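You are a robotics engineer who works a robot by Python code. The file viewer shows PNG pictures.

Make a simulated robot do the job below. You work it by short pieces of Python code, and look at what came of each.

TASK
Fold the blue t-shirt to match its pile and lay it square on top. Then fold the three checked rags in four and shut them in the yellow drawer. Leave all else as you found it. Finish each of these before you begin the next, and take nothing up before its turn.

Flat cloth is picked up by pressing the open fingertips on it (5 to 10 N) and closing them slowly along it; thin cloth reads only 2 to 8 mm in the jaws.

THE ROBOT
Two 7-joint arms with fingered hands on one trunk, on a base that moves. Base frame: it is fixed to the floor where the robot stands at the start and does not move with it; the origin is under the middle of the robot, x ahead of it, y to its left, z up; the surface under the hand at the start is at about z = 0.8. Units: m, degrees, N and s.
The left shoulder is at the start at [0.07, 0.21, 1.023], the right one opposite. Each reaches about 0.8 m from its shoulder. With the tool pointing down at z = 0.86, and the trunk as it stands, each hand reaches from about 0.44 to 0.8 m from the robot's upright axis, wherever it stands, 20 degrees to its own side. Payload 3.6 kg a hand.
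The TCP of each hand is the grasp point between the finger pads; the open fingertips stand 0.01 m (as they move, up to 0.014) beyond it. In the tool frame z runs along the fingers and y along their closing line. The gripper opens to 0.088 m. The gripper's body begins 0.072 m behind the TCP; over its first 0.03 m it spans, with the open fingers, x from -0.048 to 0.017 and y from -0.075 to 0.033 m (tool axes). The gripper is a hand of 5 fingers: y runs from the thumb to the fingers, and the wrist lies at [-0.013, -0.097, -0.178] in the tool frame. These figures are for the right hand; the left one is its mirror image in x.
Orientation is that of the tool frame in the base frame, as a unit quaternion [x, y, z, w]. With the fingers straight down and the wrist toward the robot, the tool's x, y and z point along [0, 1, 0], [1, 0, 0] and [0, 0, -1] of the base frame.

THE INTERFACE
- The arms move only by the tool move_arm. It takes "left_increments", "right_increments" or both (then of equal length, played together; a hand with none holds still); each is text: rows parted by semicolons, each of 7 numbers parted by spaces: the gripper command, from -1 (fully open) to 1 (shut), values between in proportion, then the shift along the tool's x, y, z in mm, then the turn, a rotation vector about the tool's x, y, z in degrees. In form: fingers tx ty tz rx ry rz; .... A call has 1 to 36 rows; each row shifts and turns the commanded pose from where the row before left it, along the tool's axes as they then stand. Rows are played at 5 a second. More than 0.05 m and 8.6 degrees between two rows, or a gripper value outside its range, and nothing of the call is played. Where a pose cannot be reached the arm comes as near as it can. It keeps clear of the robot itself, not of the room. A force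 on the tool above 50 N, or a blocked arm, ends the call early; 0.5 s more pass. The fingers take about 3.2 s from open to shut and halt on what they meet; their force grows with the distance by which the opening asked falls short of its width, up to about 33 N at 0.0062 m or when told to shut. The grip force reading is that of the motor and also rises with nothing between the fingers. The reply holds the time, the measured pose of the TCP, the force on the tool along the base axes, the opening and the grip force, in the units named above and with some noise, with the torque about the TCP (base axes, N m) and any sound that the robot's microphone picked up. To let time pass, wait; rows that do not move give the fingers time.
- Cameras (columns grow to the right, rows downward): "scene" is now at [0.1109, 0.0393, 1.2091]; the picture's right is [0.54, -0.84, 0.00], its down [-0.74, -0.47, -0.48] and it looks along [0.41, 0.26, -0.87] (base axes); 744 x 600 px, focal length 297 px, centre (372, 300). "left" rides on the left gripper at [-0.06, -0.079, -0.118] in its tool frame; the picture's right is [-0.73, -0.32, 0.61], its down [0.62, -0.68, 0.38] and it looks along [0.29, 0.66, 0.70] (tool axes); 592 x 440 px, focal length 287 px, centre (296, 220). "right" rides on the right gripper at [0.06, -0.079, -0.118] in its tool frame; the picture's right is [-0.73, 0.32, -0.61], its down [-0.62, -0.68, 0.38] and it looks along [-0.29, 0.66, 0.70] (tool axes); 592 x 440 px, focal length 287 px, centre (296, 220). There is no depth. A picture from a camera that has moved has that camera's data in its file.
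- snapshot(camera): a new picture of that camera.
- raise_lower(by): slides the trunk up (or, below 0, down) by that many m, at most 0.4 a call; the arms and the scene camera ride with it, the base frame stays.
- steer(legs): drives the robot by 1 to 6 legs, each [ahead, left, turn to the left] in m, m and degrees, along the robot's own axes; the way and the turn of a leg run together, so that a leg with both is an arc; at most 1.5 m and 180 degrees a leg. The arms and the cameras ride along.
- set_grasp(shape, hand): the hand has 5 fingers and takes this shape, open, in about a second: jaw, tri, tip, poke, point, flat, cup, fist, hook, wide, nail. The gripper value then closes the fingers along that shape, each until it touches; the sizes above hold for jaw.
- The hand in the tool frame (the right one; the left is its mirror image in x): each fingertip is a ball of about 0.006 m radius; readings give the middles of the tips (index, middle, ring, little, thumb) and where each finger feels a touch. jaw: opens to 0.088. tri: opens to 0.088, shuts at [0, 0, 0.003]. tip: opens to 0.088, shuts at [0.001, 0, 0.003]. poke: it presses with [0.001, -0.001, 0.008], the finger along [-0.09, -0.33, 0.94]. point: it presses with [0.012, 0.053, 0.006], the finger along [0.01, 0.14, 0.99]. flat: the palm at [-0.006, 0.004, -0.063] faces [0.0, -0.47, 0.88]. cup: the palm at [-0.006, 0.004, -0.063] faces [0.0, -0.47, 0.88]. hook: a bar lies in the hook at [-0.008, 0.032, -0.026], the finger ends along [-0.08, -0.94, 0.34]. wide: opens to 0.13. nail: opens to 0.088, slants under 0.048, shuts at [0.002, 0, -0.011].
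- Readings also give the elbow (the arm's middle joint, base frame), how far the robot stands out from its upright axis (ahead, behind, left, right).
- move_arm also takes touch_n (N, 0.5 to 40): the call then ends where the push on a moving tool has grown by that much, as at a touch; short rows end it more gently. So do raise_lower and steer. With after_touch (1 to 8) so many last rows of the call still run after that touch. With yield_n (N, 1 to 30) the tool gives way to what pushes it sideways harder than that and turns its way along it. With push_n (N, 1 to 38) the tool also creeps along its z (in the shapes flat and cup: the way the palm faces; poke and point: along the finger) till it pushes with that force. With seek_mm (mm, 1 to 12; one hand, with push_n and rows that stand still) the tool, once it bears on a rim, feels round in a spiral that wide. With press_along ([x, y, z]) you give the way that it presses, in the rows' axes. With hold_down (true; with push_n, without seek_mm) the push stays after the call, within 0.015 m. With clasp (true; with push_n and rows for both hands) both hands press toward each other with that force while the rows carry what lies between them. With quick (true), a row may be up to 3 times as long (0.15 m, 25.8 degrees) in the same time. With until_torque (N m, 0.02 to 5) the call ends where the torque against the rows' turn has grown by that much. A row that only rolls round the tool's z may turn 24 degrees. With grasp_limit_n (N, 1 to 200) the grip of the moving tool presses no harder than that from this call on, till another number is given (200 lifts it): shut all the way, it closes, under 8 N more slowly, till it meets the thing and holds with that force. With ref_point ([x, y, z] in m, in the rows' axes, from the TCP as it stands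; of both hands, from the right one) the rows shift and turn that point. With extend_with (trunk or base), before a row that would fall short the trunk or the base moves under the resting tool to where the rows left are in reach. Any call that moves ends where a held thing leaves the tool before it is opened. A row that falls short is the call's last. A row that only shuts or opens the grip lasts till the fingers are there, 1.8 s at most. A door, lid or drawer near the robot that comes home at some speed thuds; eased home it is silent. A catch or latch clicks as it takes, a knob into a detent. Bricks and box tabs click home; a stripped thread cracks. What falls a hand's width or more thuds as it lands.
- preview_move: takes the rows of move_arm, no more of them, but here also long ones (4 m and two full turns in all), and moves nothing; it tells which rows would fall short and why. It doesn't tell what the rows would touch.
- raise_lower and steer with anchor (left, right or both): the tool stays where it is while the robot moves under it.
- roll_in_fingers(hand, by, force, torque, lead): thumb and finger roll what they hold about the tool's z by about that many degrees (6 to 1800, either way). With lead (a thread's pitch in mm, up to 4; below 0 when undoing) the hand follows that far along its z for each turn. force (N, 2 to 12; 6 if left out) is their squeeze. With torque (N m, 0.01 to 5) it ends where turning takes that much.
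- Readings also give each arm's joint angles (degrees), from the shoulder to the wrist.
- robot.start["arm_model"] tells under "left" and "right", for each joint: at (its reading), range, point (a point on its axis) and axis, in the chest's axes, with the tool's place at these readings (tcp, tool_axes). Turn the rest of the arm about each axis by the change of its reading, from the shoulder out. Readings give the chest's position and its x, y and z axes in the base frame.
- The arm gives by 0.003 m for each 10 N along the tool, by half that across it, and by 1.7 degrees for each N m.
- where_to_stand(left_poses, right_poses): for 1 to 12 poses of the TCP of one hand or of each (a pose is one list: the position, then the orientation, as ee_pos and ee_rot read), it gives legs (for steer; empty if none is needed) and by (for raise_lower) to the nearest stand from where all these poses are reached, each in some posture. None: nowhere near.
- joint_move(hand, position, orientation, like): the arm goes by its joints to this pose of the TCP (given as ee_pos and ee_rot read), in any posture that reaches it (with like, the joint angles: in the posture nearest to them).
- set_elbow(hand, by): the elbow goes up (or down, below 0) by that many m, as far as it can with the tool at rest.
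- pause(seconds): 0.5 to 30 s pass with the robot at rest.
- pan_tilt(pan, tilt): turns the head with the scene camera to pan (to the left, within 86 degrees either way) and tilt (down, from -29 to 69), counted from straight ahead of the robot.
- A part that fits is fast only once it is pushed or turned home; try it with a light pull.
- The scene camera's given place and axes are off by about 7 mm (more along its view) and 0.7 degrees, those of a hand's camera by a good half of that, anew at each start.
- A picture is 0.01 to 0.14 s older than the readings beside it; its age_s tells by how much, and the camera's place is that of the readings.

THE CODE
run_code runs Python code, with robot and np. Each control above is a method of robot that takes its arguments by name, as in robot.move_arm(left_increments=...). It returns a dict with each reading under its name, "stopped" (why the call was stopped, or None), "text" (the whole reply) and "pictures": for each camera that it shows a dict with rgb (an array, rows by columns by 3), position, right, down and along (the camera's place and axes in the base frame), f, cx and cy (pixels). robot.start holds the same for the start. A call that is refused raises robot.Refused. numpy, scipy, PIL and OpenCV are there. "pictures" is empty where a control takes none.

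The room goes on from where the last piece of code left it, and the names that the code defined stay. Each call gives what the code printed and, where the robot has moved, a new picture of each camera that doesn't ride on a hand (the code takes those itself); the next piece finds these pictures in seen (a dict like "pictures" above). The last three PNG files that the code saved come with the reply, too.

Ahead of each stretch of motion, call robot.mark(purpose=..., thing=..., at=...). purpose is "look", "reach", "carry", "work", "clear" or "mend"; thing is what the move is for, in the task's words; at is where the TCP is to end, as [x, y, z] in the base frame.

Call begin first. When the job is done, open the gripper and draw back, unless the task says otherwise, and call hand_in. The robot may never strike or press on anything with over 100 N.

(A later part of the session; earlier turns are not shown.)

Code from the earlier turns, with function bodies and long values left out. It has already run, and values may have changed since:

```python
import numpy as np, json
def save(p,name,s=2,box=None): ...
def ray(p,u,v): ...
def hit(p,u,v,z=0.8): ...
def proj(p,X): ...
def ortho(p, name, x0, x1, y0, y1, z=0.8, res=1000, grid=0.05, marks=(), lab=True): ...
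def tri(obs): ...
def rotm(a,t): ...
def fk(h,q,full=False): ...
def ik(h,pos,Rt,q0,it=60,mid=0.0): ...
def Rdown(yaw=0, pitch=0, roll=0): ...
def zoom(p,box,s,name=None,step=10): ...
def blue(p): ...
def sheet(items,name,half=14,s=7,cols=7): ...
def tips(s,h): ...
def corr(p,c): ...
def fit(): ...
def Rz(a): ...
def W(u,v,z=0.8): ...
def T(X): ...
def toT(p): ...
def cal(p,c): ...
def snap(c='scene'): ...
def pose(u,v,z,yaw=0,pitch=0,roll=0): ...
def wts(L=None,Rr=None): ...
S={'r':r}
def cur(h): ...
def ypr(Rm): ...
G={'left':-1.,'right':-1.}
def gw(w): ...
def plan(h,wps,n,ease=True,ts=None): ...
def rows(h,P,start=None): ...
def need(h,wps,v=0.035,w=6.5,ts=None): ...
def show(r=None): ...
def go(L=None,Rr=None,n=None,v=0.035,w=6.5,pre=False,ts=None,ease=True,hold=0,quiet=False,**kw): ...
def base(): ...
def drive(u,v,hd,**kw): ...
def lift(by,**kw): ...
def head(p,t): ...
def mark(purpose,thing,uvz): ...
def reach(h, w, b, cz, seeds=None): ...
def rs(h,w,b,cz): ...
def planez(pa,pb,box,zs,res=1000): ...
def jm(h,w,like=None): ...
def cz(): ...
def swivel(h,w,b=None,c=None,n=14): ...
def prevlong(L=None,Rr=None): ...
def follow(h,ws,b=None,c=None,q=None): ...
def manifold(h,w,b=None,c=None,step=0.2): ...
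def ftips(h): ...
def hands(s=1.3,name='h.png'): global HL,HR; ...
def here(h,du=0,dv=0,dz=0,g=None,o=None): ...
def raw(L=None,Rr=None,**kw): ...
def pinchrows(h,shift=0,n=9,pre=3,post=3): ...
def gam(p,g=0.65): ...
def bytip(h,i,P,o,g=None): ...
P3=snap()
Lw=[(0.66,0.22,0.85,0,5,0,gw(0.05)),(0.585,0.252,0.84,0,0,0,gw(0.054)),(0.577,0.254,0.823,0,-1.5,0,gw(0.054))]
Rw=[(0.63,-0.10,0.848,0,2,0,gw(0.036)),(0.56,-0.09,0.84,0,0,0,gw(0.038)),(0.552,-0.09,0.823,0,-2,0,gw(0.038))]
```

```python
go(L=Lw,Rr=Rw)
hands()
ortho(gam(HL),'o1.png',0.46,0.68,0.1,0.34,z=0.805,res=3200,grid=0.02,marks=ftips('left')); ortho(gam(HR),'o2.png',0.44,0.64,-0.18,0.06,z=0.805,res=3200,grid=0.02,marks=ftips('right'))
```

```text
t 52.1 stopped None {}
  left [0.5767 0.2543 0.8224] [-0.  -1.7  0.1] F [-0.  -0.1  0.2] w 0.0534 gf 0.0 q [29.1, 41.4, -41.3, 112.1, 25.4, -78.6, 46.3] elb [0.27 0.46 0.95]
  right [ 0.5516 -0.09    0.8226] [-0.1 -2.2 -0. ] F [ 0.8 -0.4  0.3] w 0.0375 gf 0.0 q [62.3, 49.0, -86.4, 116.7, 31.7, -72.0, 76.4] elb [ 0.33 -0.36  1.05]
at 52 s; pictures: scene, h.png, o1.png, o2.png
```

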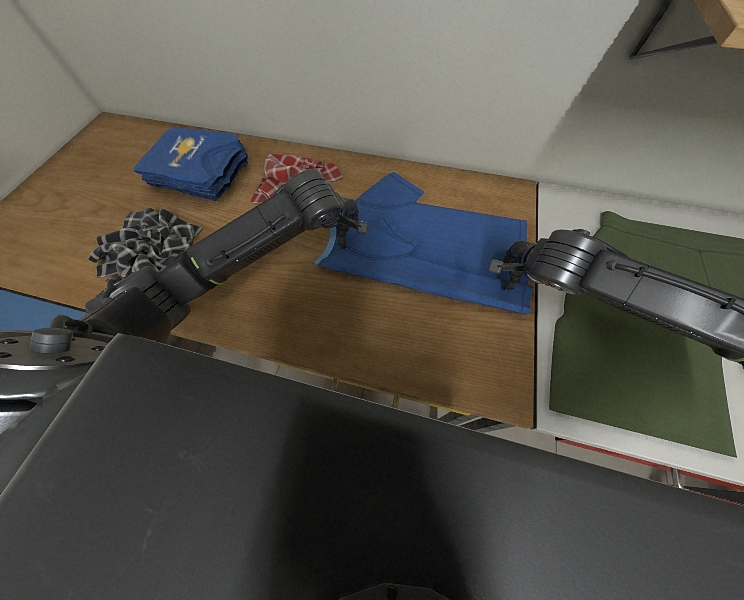

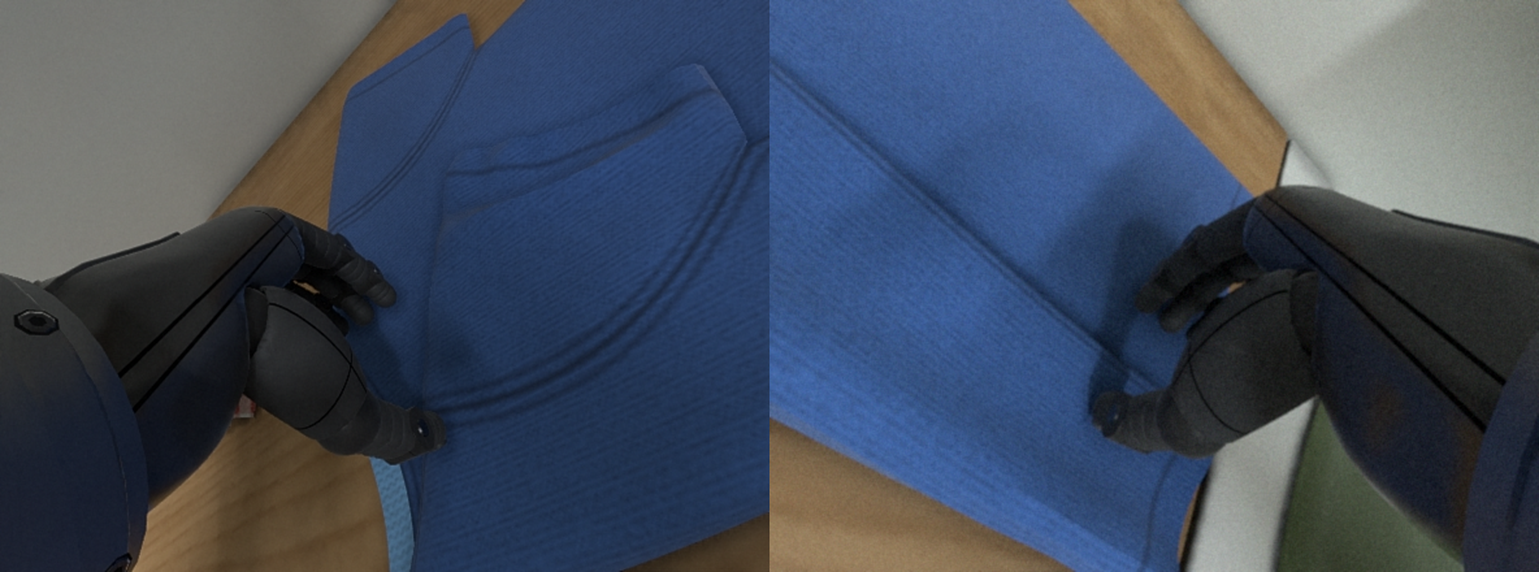

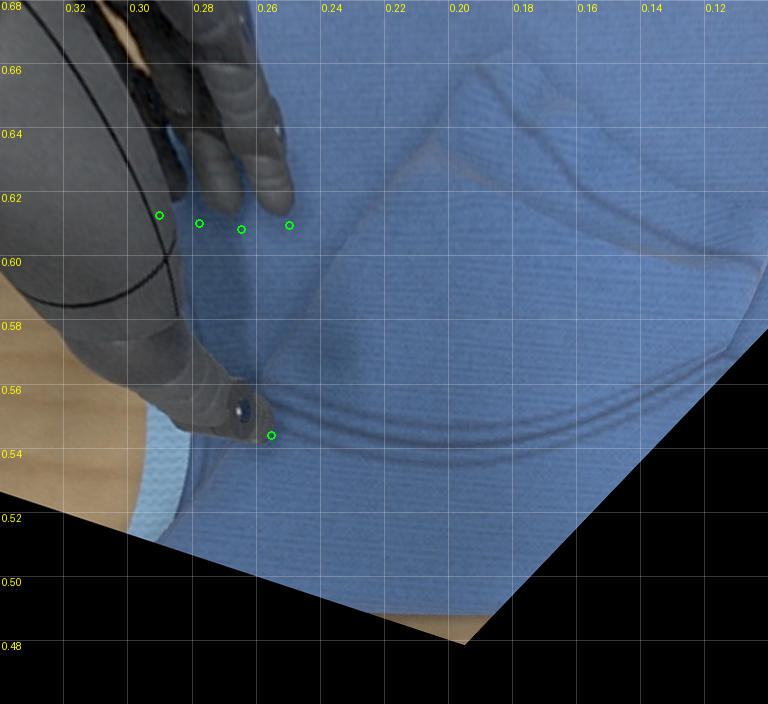

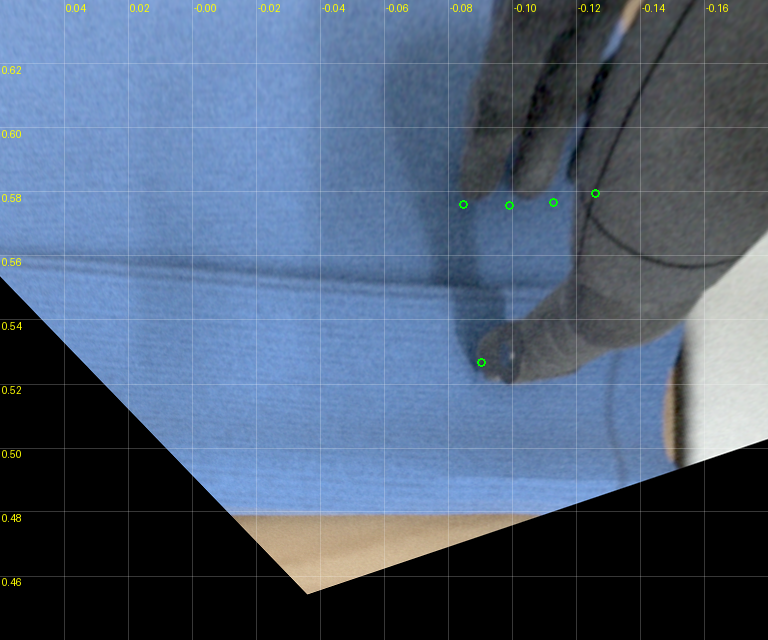

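```python
go(L=[(0.577,0.248,0.8135,0,-1.5,0,G['left'])],Rr=[(0.552,-0.09,0.8135,0,-2,0,G['right'])],n=3,ease=False,touch_n=3,quiet=True)
def openrows(h,w1,shift,n=8,pre=2,post=1):
    g0=G[h]; g1=gw(w1); out=[[g0,0,0,0,0,0,0]]*pre
    for i in range(n): out.append([g0+(g1-g0)*(i+1)/n,0,shift/n,0,0,0,0])
    return out+[[g1,0,0,0,0,0,0]]*post
raw(L=openrows('left',0.088,-17),Rr=openrows('right',0.046,-4),push_n=3)
hands()
ortho(gam(HL),'o1.png',0.44,0.68,0.1,0.34,z=0.805,res=3200,grid=0.02,marks=ftips('left')); 
P3=snap(); ortho(gam(P3),'o0.png',0.42,0.88,-0.2,0.36,z=0.803,res=2000,grid=0.02)
```

```text
t 56.2 stopped None {}
  left [0.5599 0.2469 0.812 ] [-0.  -1.4  0. ] F [0.5 0.2 1.6] w 0.081 gf 0.1 q [28.8, 43.6, -45.6, 114.9, 23.7, -77.4, 51.1] elb [0.26 0.47 0.96]
  right [ 0.5482 -0.0896  0.8121] [-0.  -1.7  0.1] F [ 1.  -0.3  0.8] w 0.0291 gf 4.4 q [60.7, 48.9, -86.8, 116.5, 29.4, -71.1, 77.4] elb [ 0.33 -0.36  1.05]
at 58 s; pictures: scene, h.png, o1.png, o0.png
```

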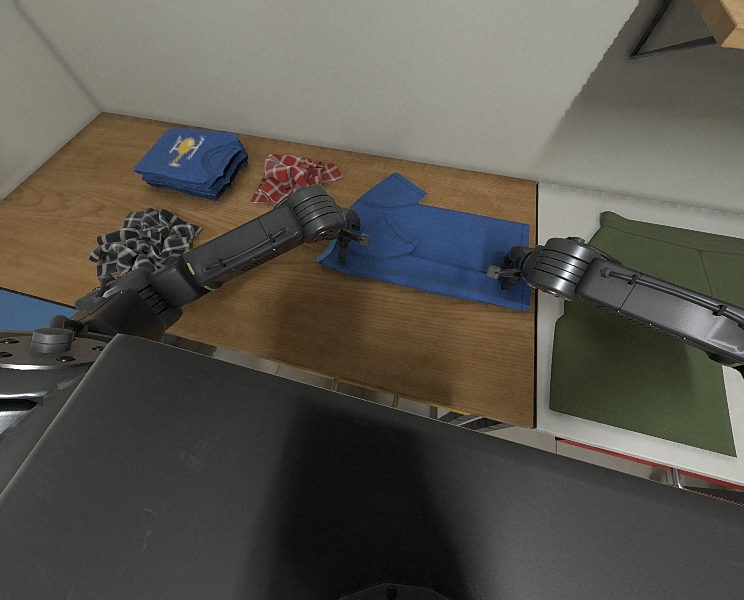

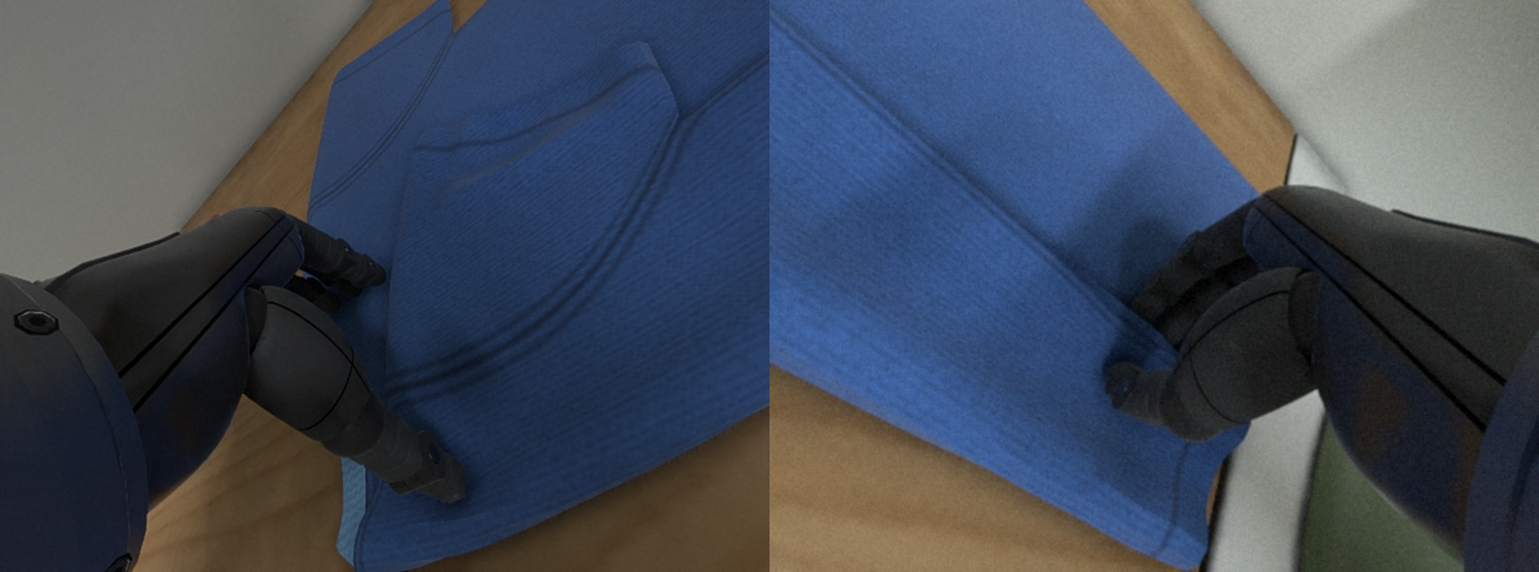

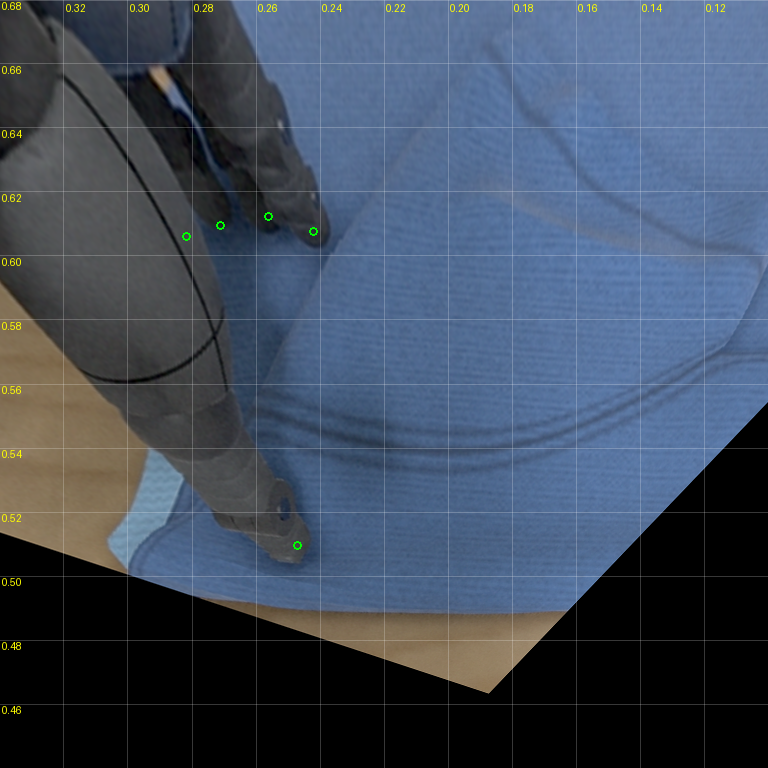

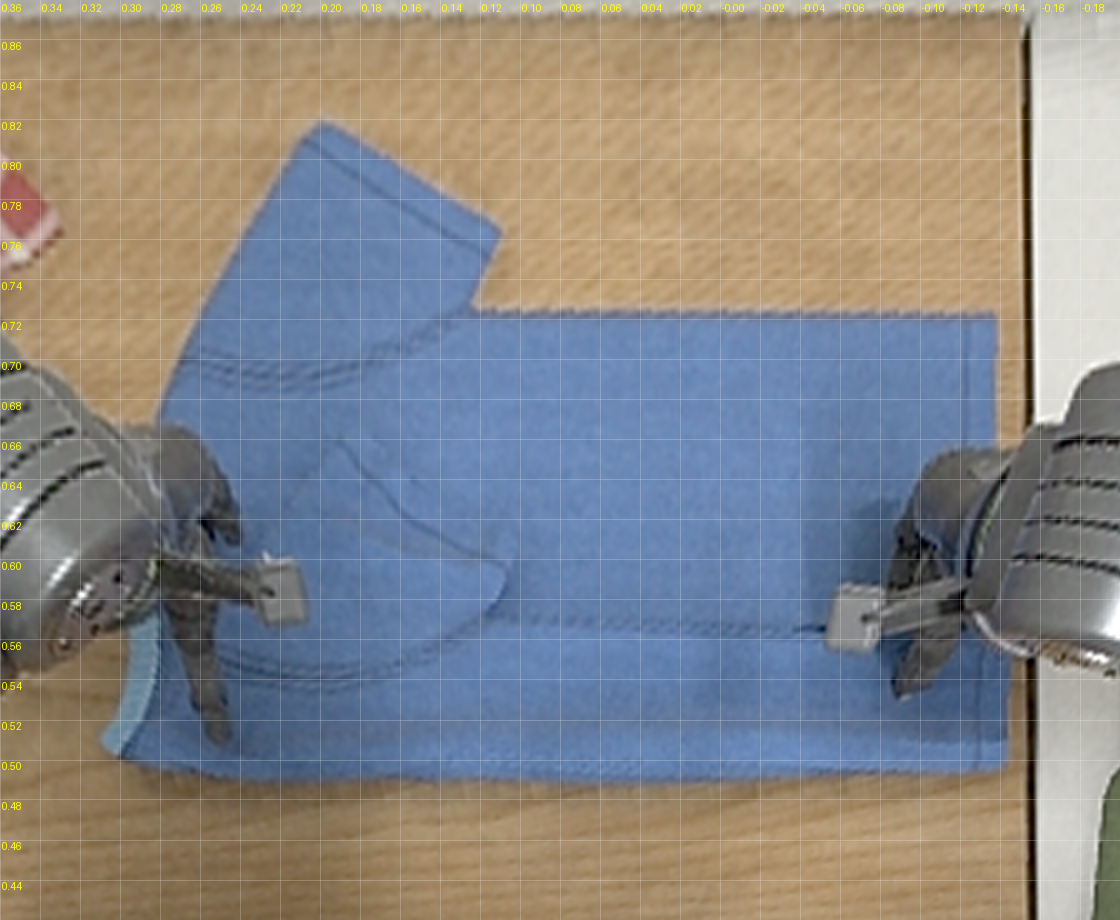

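```python
print(S['r']['text']); print(G)
print(np.round(ftips('left'),4)); print(np.round(ftips('right'),4))
ortho(gam(HR),'o2.png',0.44,0.64,-0.18,0.06,z=0.805,res=3200,grid=0.02,marks=ftips('right'))
```

```text
time: 56.2
left_ee_pos: [0.5049, 0.3457, 0.812]
left_ee_rot: [0.639, 0.769, -0.009, -0.008]
left_contact_force: [0.5, 0.3, 1.6]
left_wrist_torque: [0.01, -0.05, -0.02]
left_width: 0.081
left_finger_force: 0.1
left_shape: jaw
left_fingertips: [[-0.0049, 0.0479, 0.0023], [0.0093, 0.0525, 0.0021], [0.0241, 0.0495, -0.0002], [0.0348, 0.0459, -0.015], [0.0002, -0.0502, 0.0022]]
left_joint angles: [28.8, 43.6, -45.6, 114.9, 23.7, -77.4, 51.1]
left_elbow: [0.173, 0.509, 0.958]
right_ee_pos: [0.5553, 0.0128, 0.8121]
right_ee_rot: [0.639, 0.769, -0.011, -0.01]
right_contact_force: [1.0, -0.1, 0.8]
right_wrist_torque: [0.06, 0.07, 0.04]
right_width: 0.0291
right_finger_force: 4.4
right_shape: jaw
right_fingertips: [[0.005, 0.019, 0.003], [-0.0099, 0.0213, 0.0014], [-0.0236, 0.0199, -0.0002], [-0.0344, 0.0222, -0.0105], [0.0005, -0.0109, 0.0002]]
right_joint angles: [60.7, 48.9, -86.8, 116.5, 29.4, -71.1, 77.4]
right_elbow: [0.387, -0.294, 1.048]
left joints allow a turn about the tool's z of: [160.0, -10.0]
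right joints allow a turn about the tool's z of: [120.0, -160.0]
trunk travel left (down, up): [-0.692, 0.248]
robot x, y, heading: [0.0465, 0.0759, 10.4]
stands out: [0.56, 0.27, 0.48, 0.49]
chest position: [0.0515, 0.073, 1.1556]
chest axes: [[0.9831, 0.1832, -0.0023], [-0.1832, 0.9831, 0.0], [0.0023, 0.0004, 1.0]]
head pan, tilt: [15.0, 62.0]
{'left': -1.0, 'right': -0.045454545454545414}
[[0.6077 0.242  0.8085]
 [0.6123 0.2562 0.8086]
 [0.6094 0.271  0.811 ]
 [0.6062 0.2817 0.8259]
 [0.5096 0.2472 0.811 ]]
[[ 0.5671 -0.0846  0.8085]
 [ 0.5694 -0.0995  0.8101]
 [ 0.5681 -0.1132  0.8117]
 [ 0.5707 -0.124   0.8219]
 [ 0.5373 -0.0891  0.8122]]
at 58 s; pictures: o2.png
```

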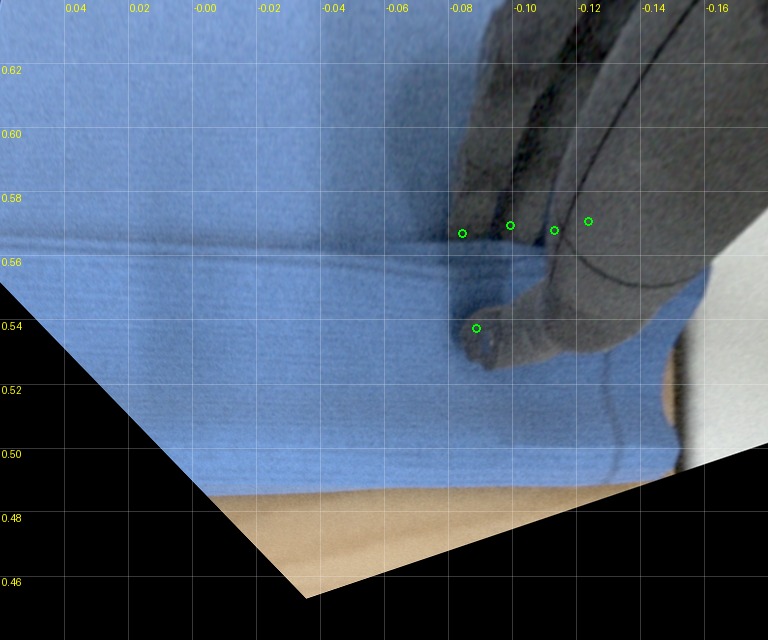

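```python
mark('mend','blue t-shirt',(0.55,0.19,0.818))
o=(0,8,0)
pR=cur('right')[0]
go(L=[(0.565,0.24,0.83,0,2,0,-1),bytip('left',4,(0.54,0.197,0.826),o,-1),bytip('left',4,(0.542,0.19,0.8105),o,-1)],
   Rr=[(pR[0],pR[1],0.826,0,1,0,G['right']),(0.562,-0.085,0.828,0,7,0,G['right']),(0.566,-0.08,0.8165,0,8,0,G['right'])],n=8,ts=[.3,.65,1])
print(np.round(ftips('left'),4)); print(np.round(ftips('right'),4))
pL=cur('left')[0]; pR=cur('right')[0]
go(L=[here('left',du=-0.036)],Rr=[here('right',du=-0.03)],n=8)
print(np.round(ftips('left'),4)); print(np.round(ftips('right'),4))
hands()
P3=snap(); ortho(gam(P3),'o0.png',0.42,0.88,-0.2,0.36,z=0.803,res=2000,grid=0.02)
```

```text
t 60.2 stopped None {}
  left [0.5912 0.1898 0.8201] [ 0.2  7.8 -0.3] F [0.3 0.5 0.8] w 0.0795 gf 0.0 q [33.2, 35.6, -52.8, 111.5, 10.9, -75.7, 57.6] elb [0.29 0.43 0.95]
  right [ 0.5654 -0.0806  0.8171] [ 0.4  7.6 -0.1] F [ 0.9 -1.5  3.2] w 0.0444 gf 0.2 q [58.3, 47.7, -87.1, 117.1, 16.6, -70.5, 82.0] elb [ 0.33 -0.36  1.04]
[[0.6408 0.1849 0.8245]
 [0.6419 0.199  0.8233]
 [0.6401 0.2141 0.8269]
 [0.6358 0.2256 0.842 ]
 [0.5418 0.1898 0.8111]]
[[ 0.5928 -0.0751  0.8178]
 [ 0.5947 -0.09    0.8185]
 [ 0.5941 -0.1032  0.8204]
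 [ 0.5943 -0.1158  0.8323]
 [ 0.5369 -0.082   0.8112]]
t 62.5 stopped None {}
  left [0.5553 0.1901 0.8196] [ 0.2  7.8 -0.3] F [0.3 0.  0.5] w 0.0807 gf 0.0 q [29.1, 38.2, -52.9, 119.0, 8.3, -78.8, 60.1] elb [0.27 0.44 0.94]
  right [ 0.5365 -0.0802  0.817 ] [ 0.3  7.7 -0.1] F [ 2.5 -0.5  4.7] w 0.0456 gf 0.1 q [56.1, 49.7, -87.4, 122.8, 14.0, -73.8, 84.0] elb [ 0.31 -0.36  1.03]
[[0.6049 0.1852 0.824 ]
 [0.606  0.1993 0.8228]
 [0.6043 0.2144 0.8264]
 [0.5999 0.2259 0.8415]
 [0.5059 0.1901 0.8106]]
[[ 0.5639 -0.0747  0.8177]
 [ 0.5657 -0.0896  0.8184]
 [ 0.5652 -0.1028  0.8203]
 [ 0.5653 -0.1154  0.8322]
 [ 0.5068 -0.0802  0.8105]]
at 64 s; pictures: scene, h.png, o0.png
```

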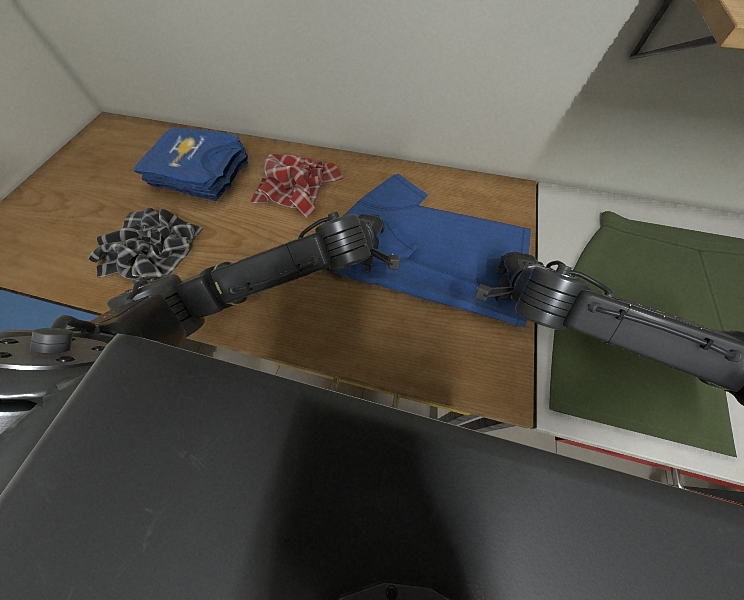

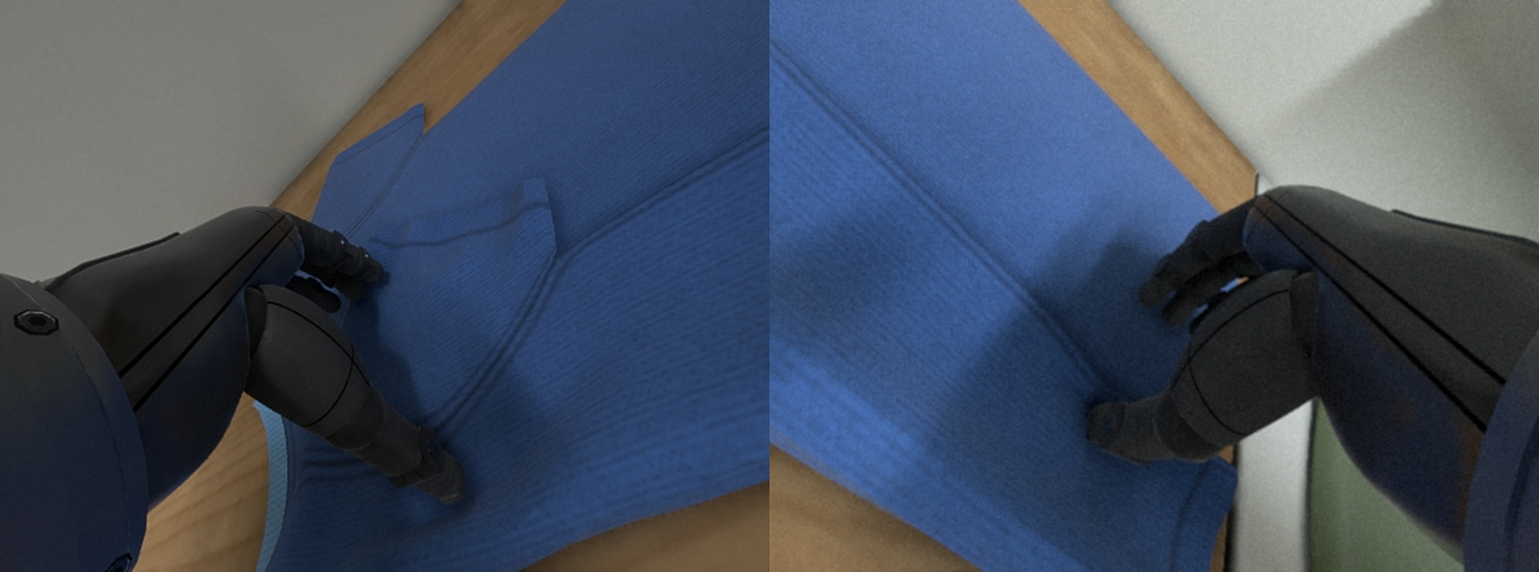

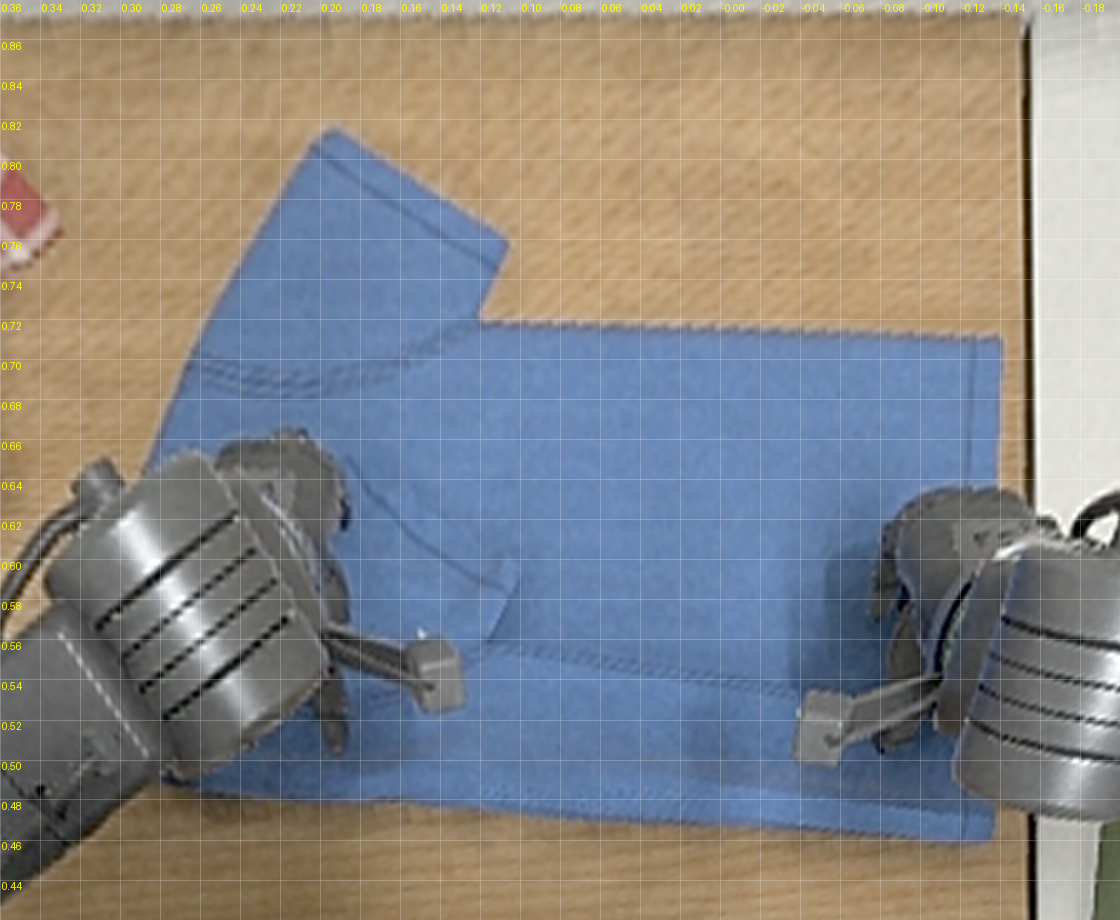

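```python
go(L=[here('left',dz=-0.0018),here('left',du=-0.02,dz=-0.0018)],n=7,ts=[.3,1],ease=False)
P3=snap(); ortho(gam(P3),'o0.png',0.42,0.88,-0.2,0.36,z=0.803,res=2000,grid=0.02)
hands()
```

```text
t 65.7 stopped None {}
  left [0.5353 0.1903 0.8178] [ 0.2  7.7 -0.3] F [1.2 0.3 1.3] w 0.0837 gf 0.1 q [26.7, 39.4, -53.2, 122.6, 6.6, -80.1, 61.5] elb [0.26 0.45 0.94]
  right [ 0.5361 -0.0804  0.8171] [ 0.3  7.7 -0.1] F [ 0.7 -0.1  4.1] w 0.0459 gf 0.1 q [56.1, 49.7, -87.3, 122.9, 14.0, -73.8, 84.0] elb [ 0.31 -0.36  1.03]
at 66 s; pictures: scene, o0.png, h.png
```

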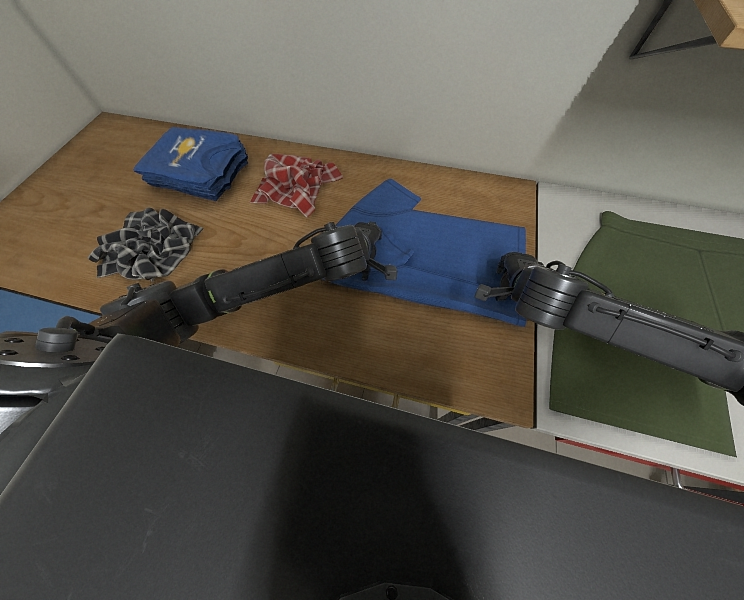

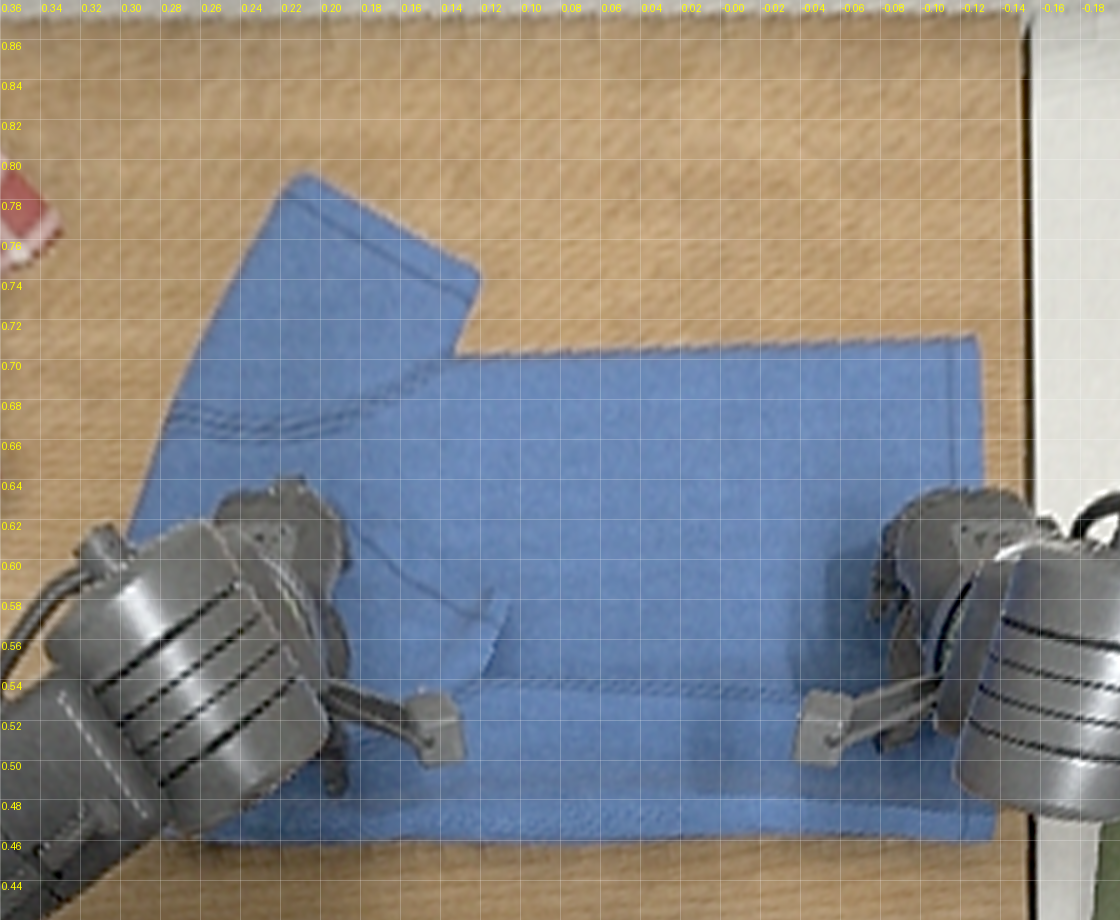

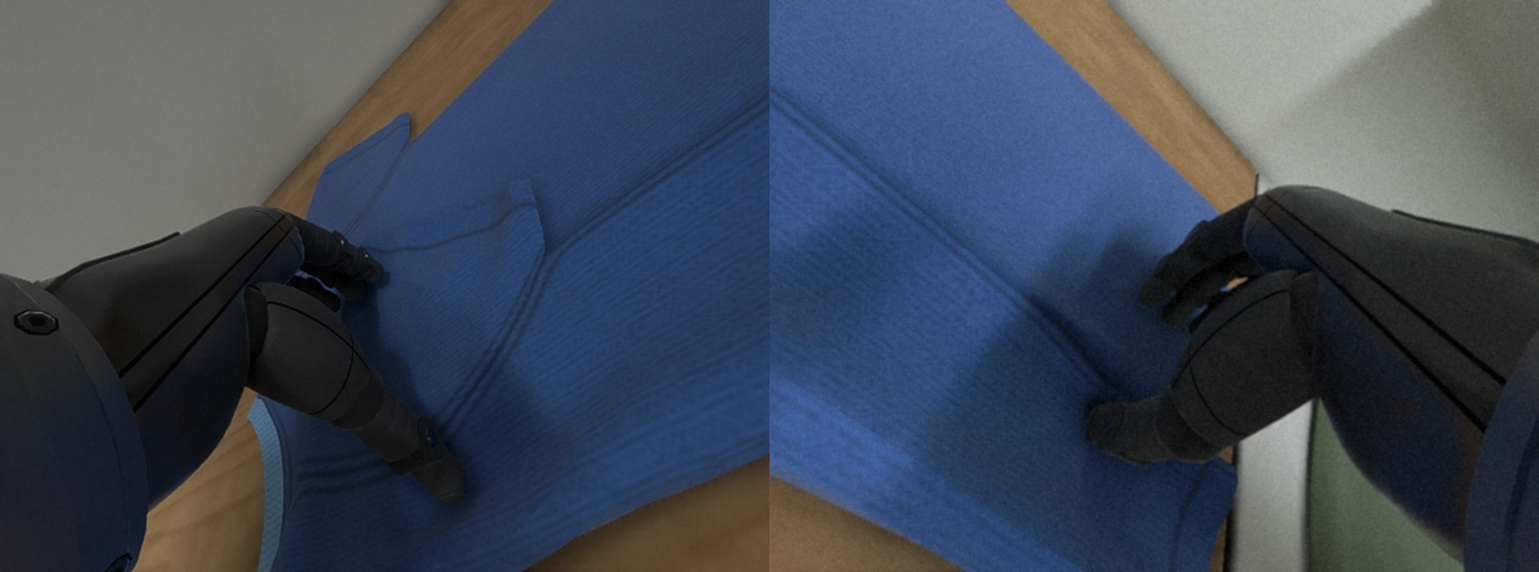

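```python
mark('reach','blue t-shirt',(0.756,0.18,0.812))
go(L=[(0.545,0.19,0.842,0,8,0,gw(0.075)),(0.66,0.184,0.85,0,4,0,gw(0.045)),(0.745,0.18,0.842,0,0,0,gw(0.028)),(0.756,0.18,0.822,0,0,0,gw(0.028))],
   Rr=[(0.54,-0.082,0.84,0,8,0,gw(0.045)),(0.61,-0.095,0.85,0,4,0,gw(0.036)),(0.68,-0.105,0.842,0,0,0,gw(0.028)),(0.689,-0.106,0.822,0,0,0,gw(0.028))],ts=[.17,.5,.82,1],n=14)
hands()
ortho(gam(HL),'o1.png',0.66,0.86,0.06,0.28,z=0.802,res=3000,grid=0.02,marks=ftips('left')); ortho(gam(HR),'o2.png',0.6,0.8,-0.18,0.04,z=0.802,res=3000,grid=0.02,marks=ftips('right'))
```

```text
t 69.2 stopped None {}
  left [0.7566 0.1794 0.8226] [-0.   0.2  0.1] F [ 0.1 -0.   0. ] w 0.0255 gf 0.1 q [61.4, 17.0, -63.4, 57.8, 34.2, -59.2, 41.4] elb [0.4  0.34 1.02]
  right [ 0.6891 -0.1065  0.8211] [-0.   0.4  0. ] F [ 0.7 -0.6  0.5] w 0.0294 gf 0.1 q [67.6, 37.2, -84.5, 84.2, 40.7, -57.3, 59.9] elb [ 0.37 -0.31  1.06]
at 69 s; pictures: scene, h.png, o1.png, o2.png
```

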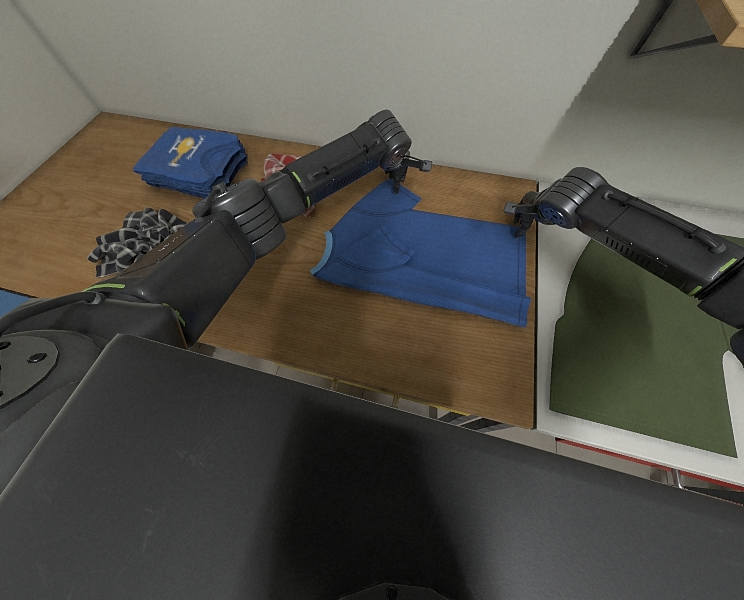

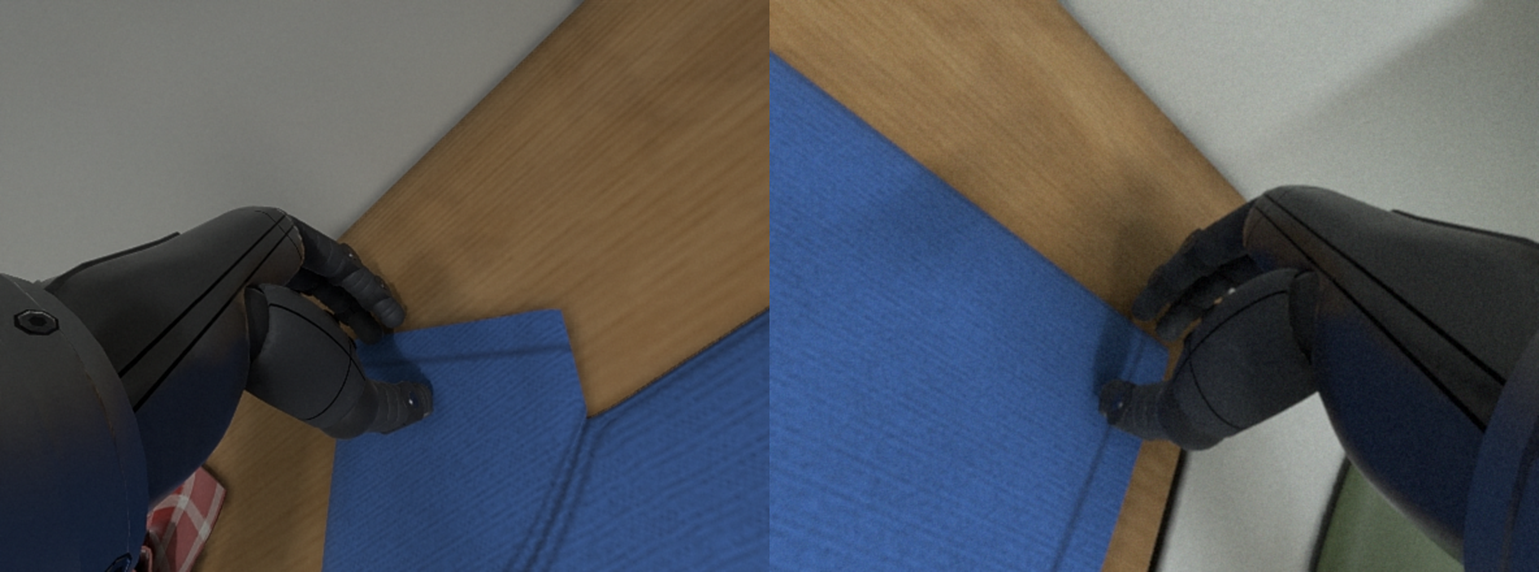

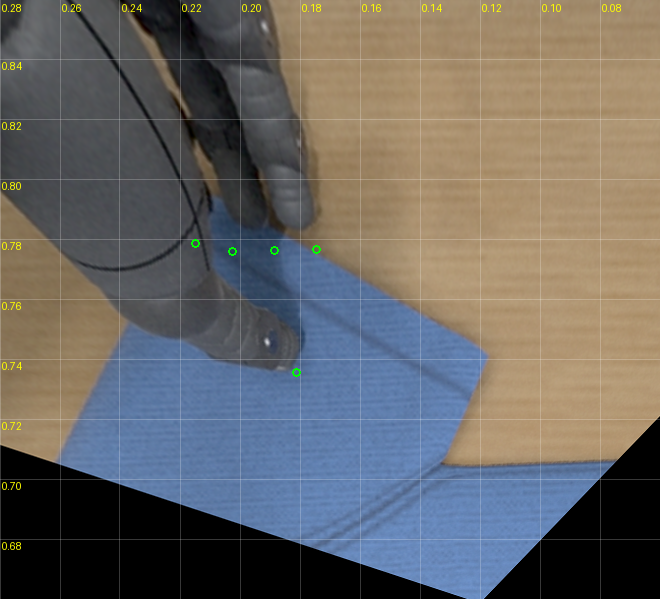

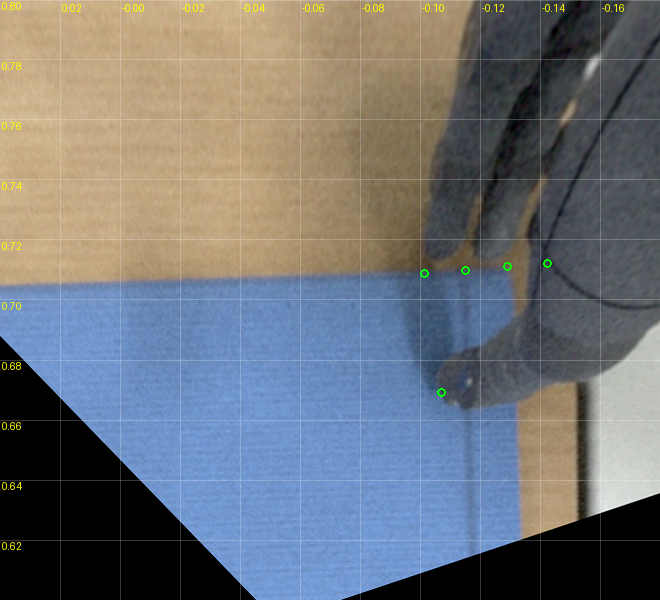

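```python
go(L=[(0.764,0.179,0.810,0,0,0,G['left'])],Rr=[(0.696,-0.106,0.810,0,0,0,G['right'])],n=3,ease=False,touch_n=3,quiet=True)
raw(L=pinchrows('left',-12),Rr=pinchrows('right',-12),push_n=7)
hands(); P3=snap(); ortho(gam(P3),'o0.png',0.42,0.88,-0.2,0.36,z=0.803,res=2000,grid=0.02,marks=[cur('left')[0],cur('right')[0]])
print(np.round(ftips('left'),4)); print(np.round(ftips('right'),4))
```

```text
t 74.3 stopped None {'left_touch': [[-0.0099, 0.0093, 0.0096], None, None, None, None], 'right_touch': [[0.0073, 0.0116, 0.01], None, None, None, None]}
  left [0.7512 0.1781 0.8105] [-0.1  0.5  0.1] F [0.4 0.5 7.6] w 0.0006 gf 32.5 q [59.8, 17.0, -63.4, 57.9, 32.8, -57.9, 42.2] elb [0.4  0.34 1.01]
  right [ 0.6835 -0.1067  0.8103] [-0.2  0.2  0.1] F [ 2.1 -2.4  6.9] w 0.003 gf 33.0 q [66.1, 37.1, -84.2, 84.0, 39.5, -56.8, 60.4] elb [ 0.37 -0.31  1.05]
[[0.7616 0.1721 0.8062]
 [0.7493 0.1865 0.8112]
 [0.7518 0.2008 0.8109]
 [0.7541 0.2138 0.8207]
 [0.7542 0.1769 0.8126]]
[[ 0.6944 -0.0995  0.8061]
 [ 0.6906 -0.1125  0.8082]
 [ 0.6859 -0.1291  0.81  ]
 [ 0.6881 -0.1434  0.8214]
 [ 0.6874 -0.1039  0.8118]]
at 75 s; pictures: scene, h.png, o0.png
```

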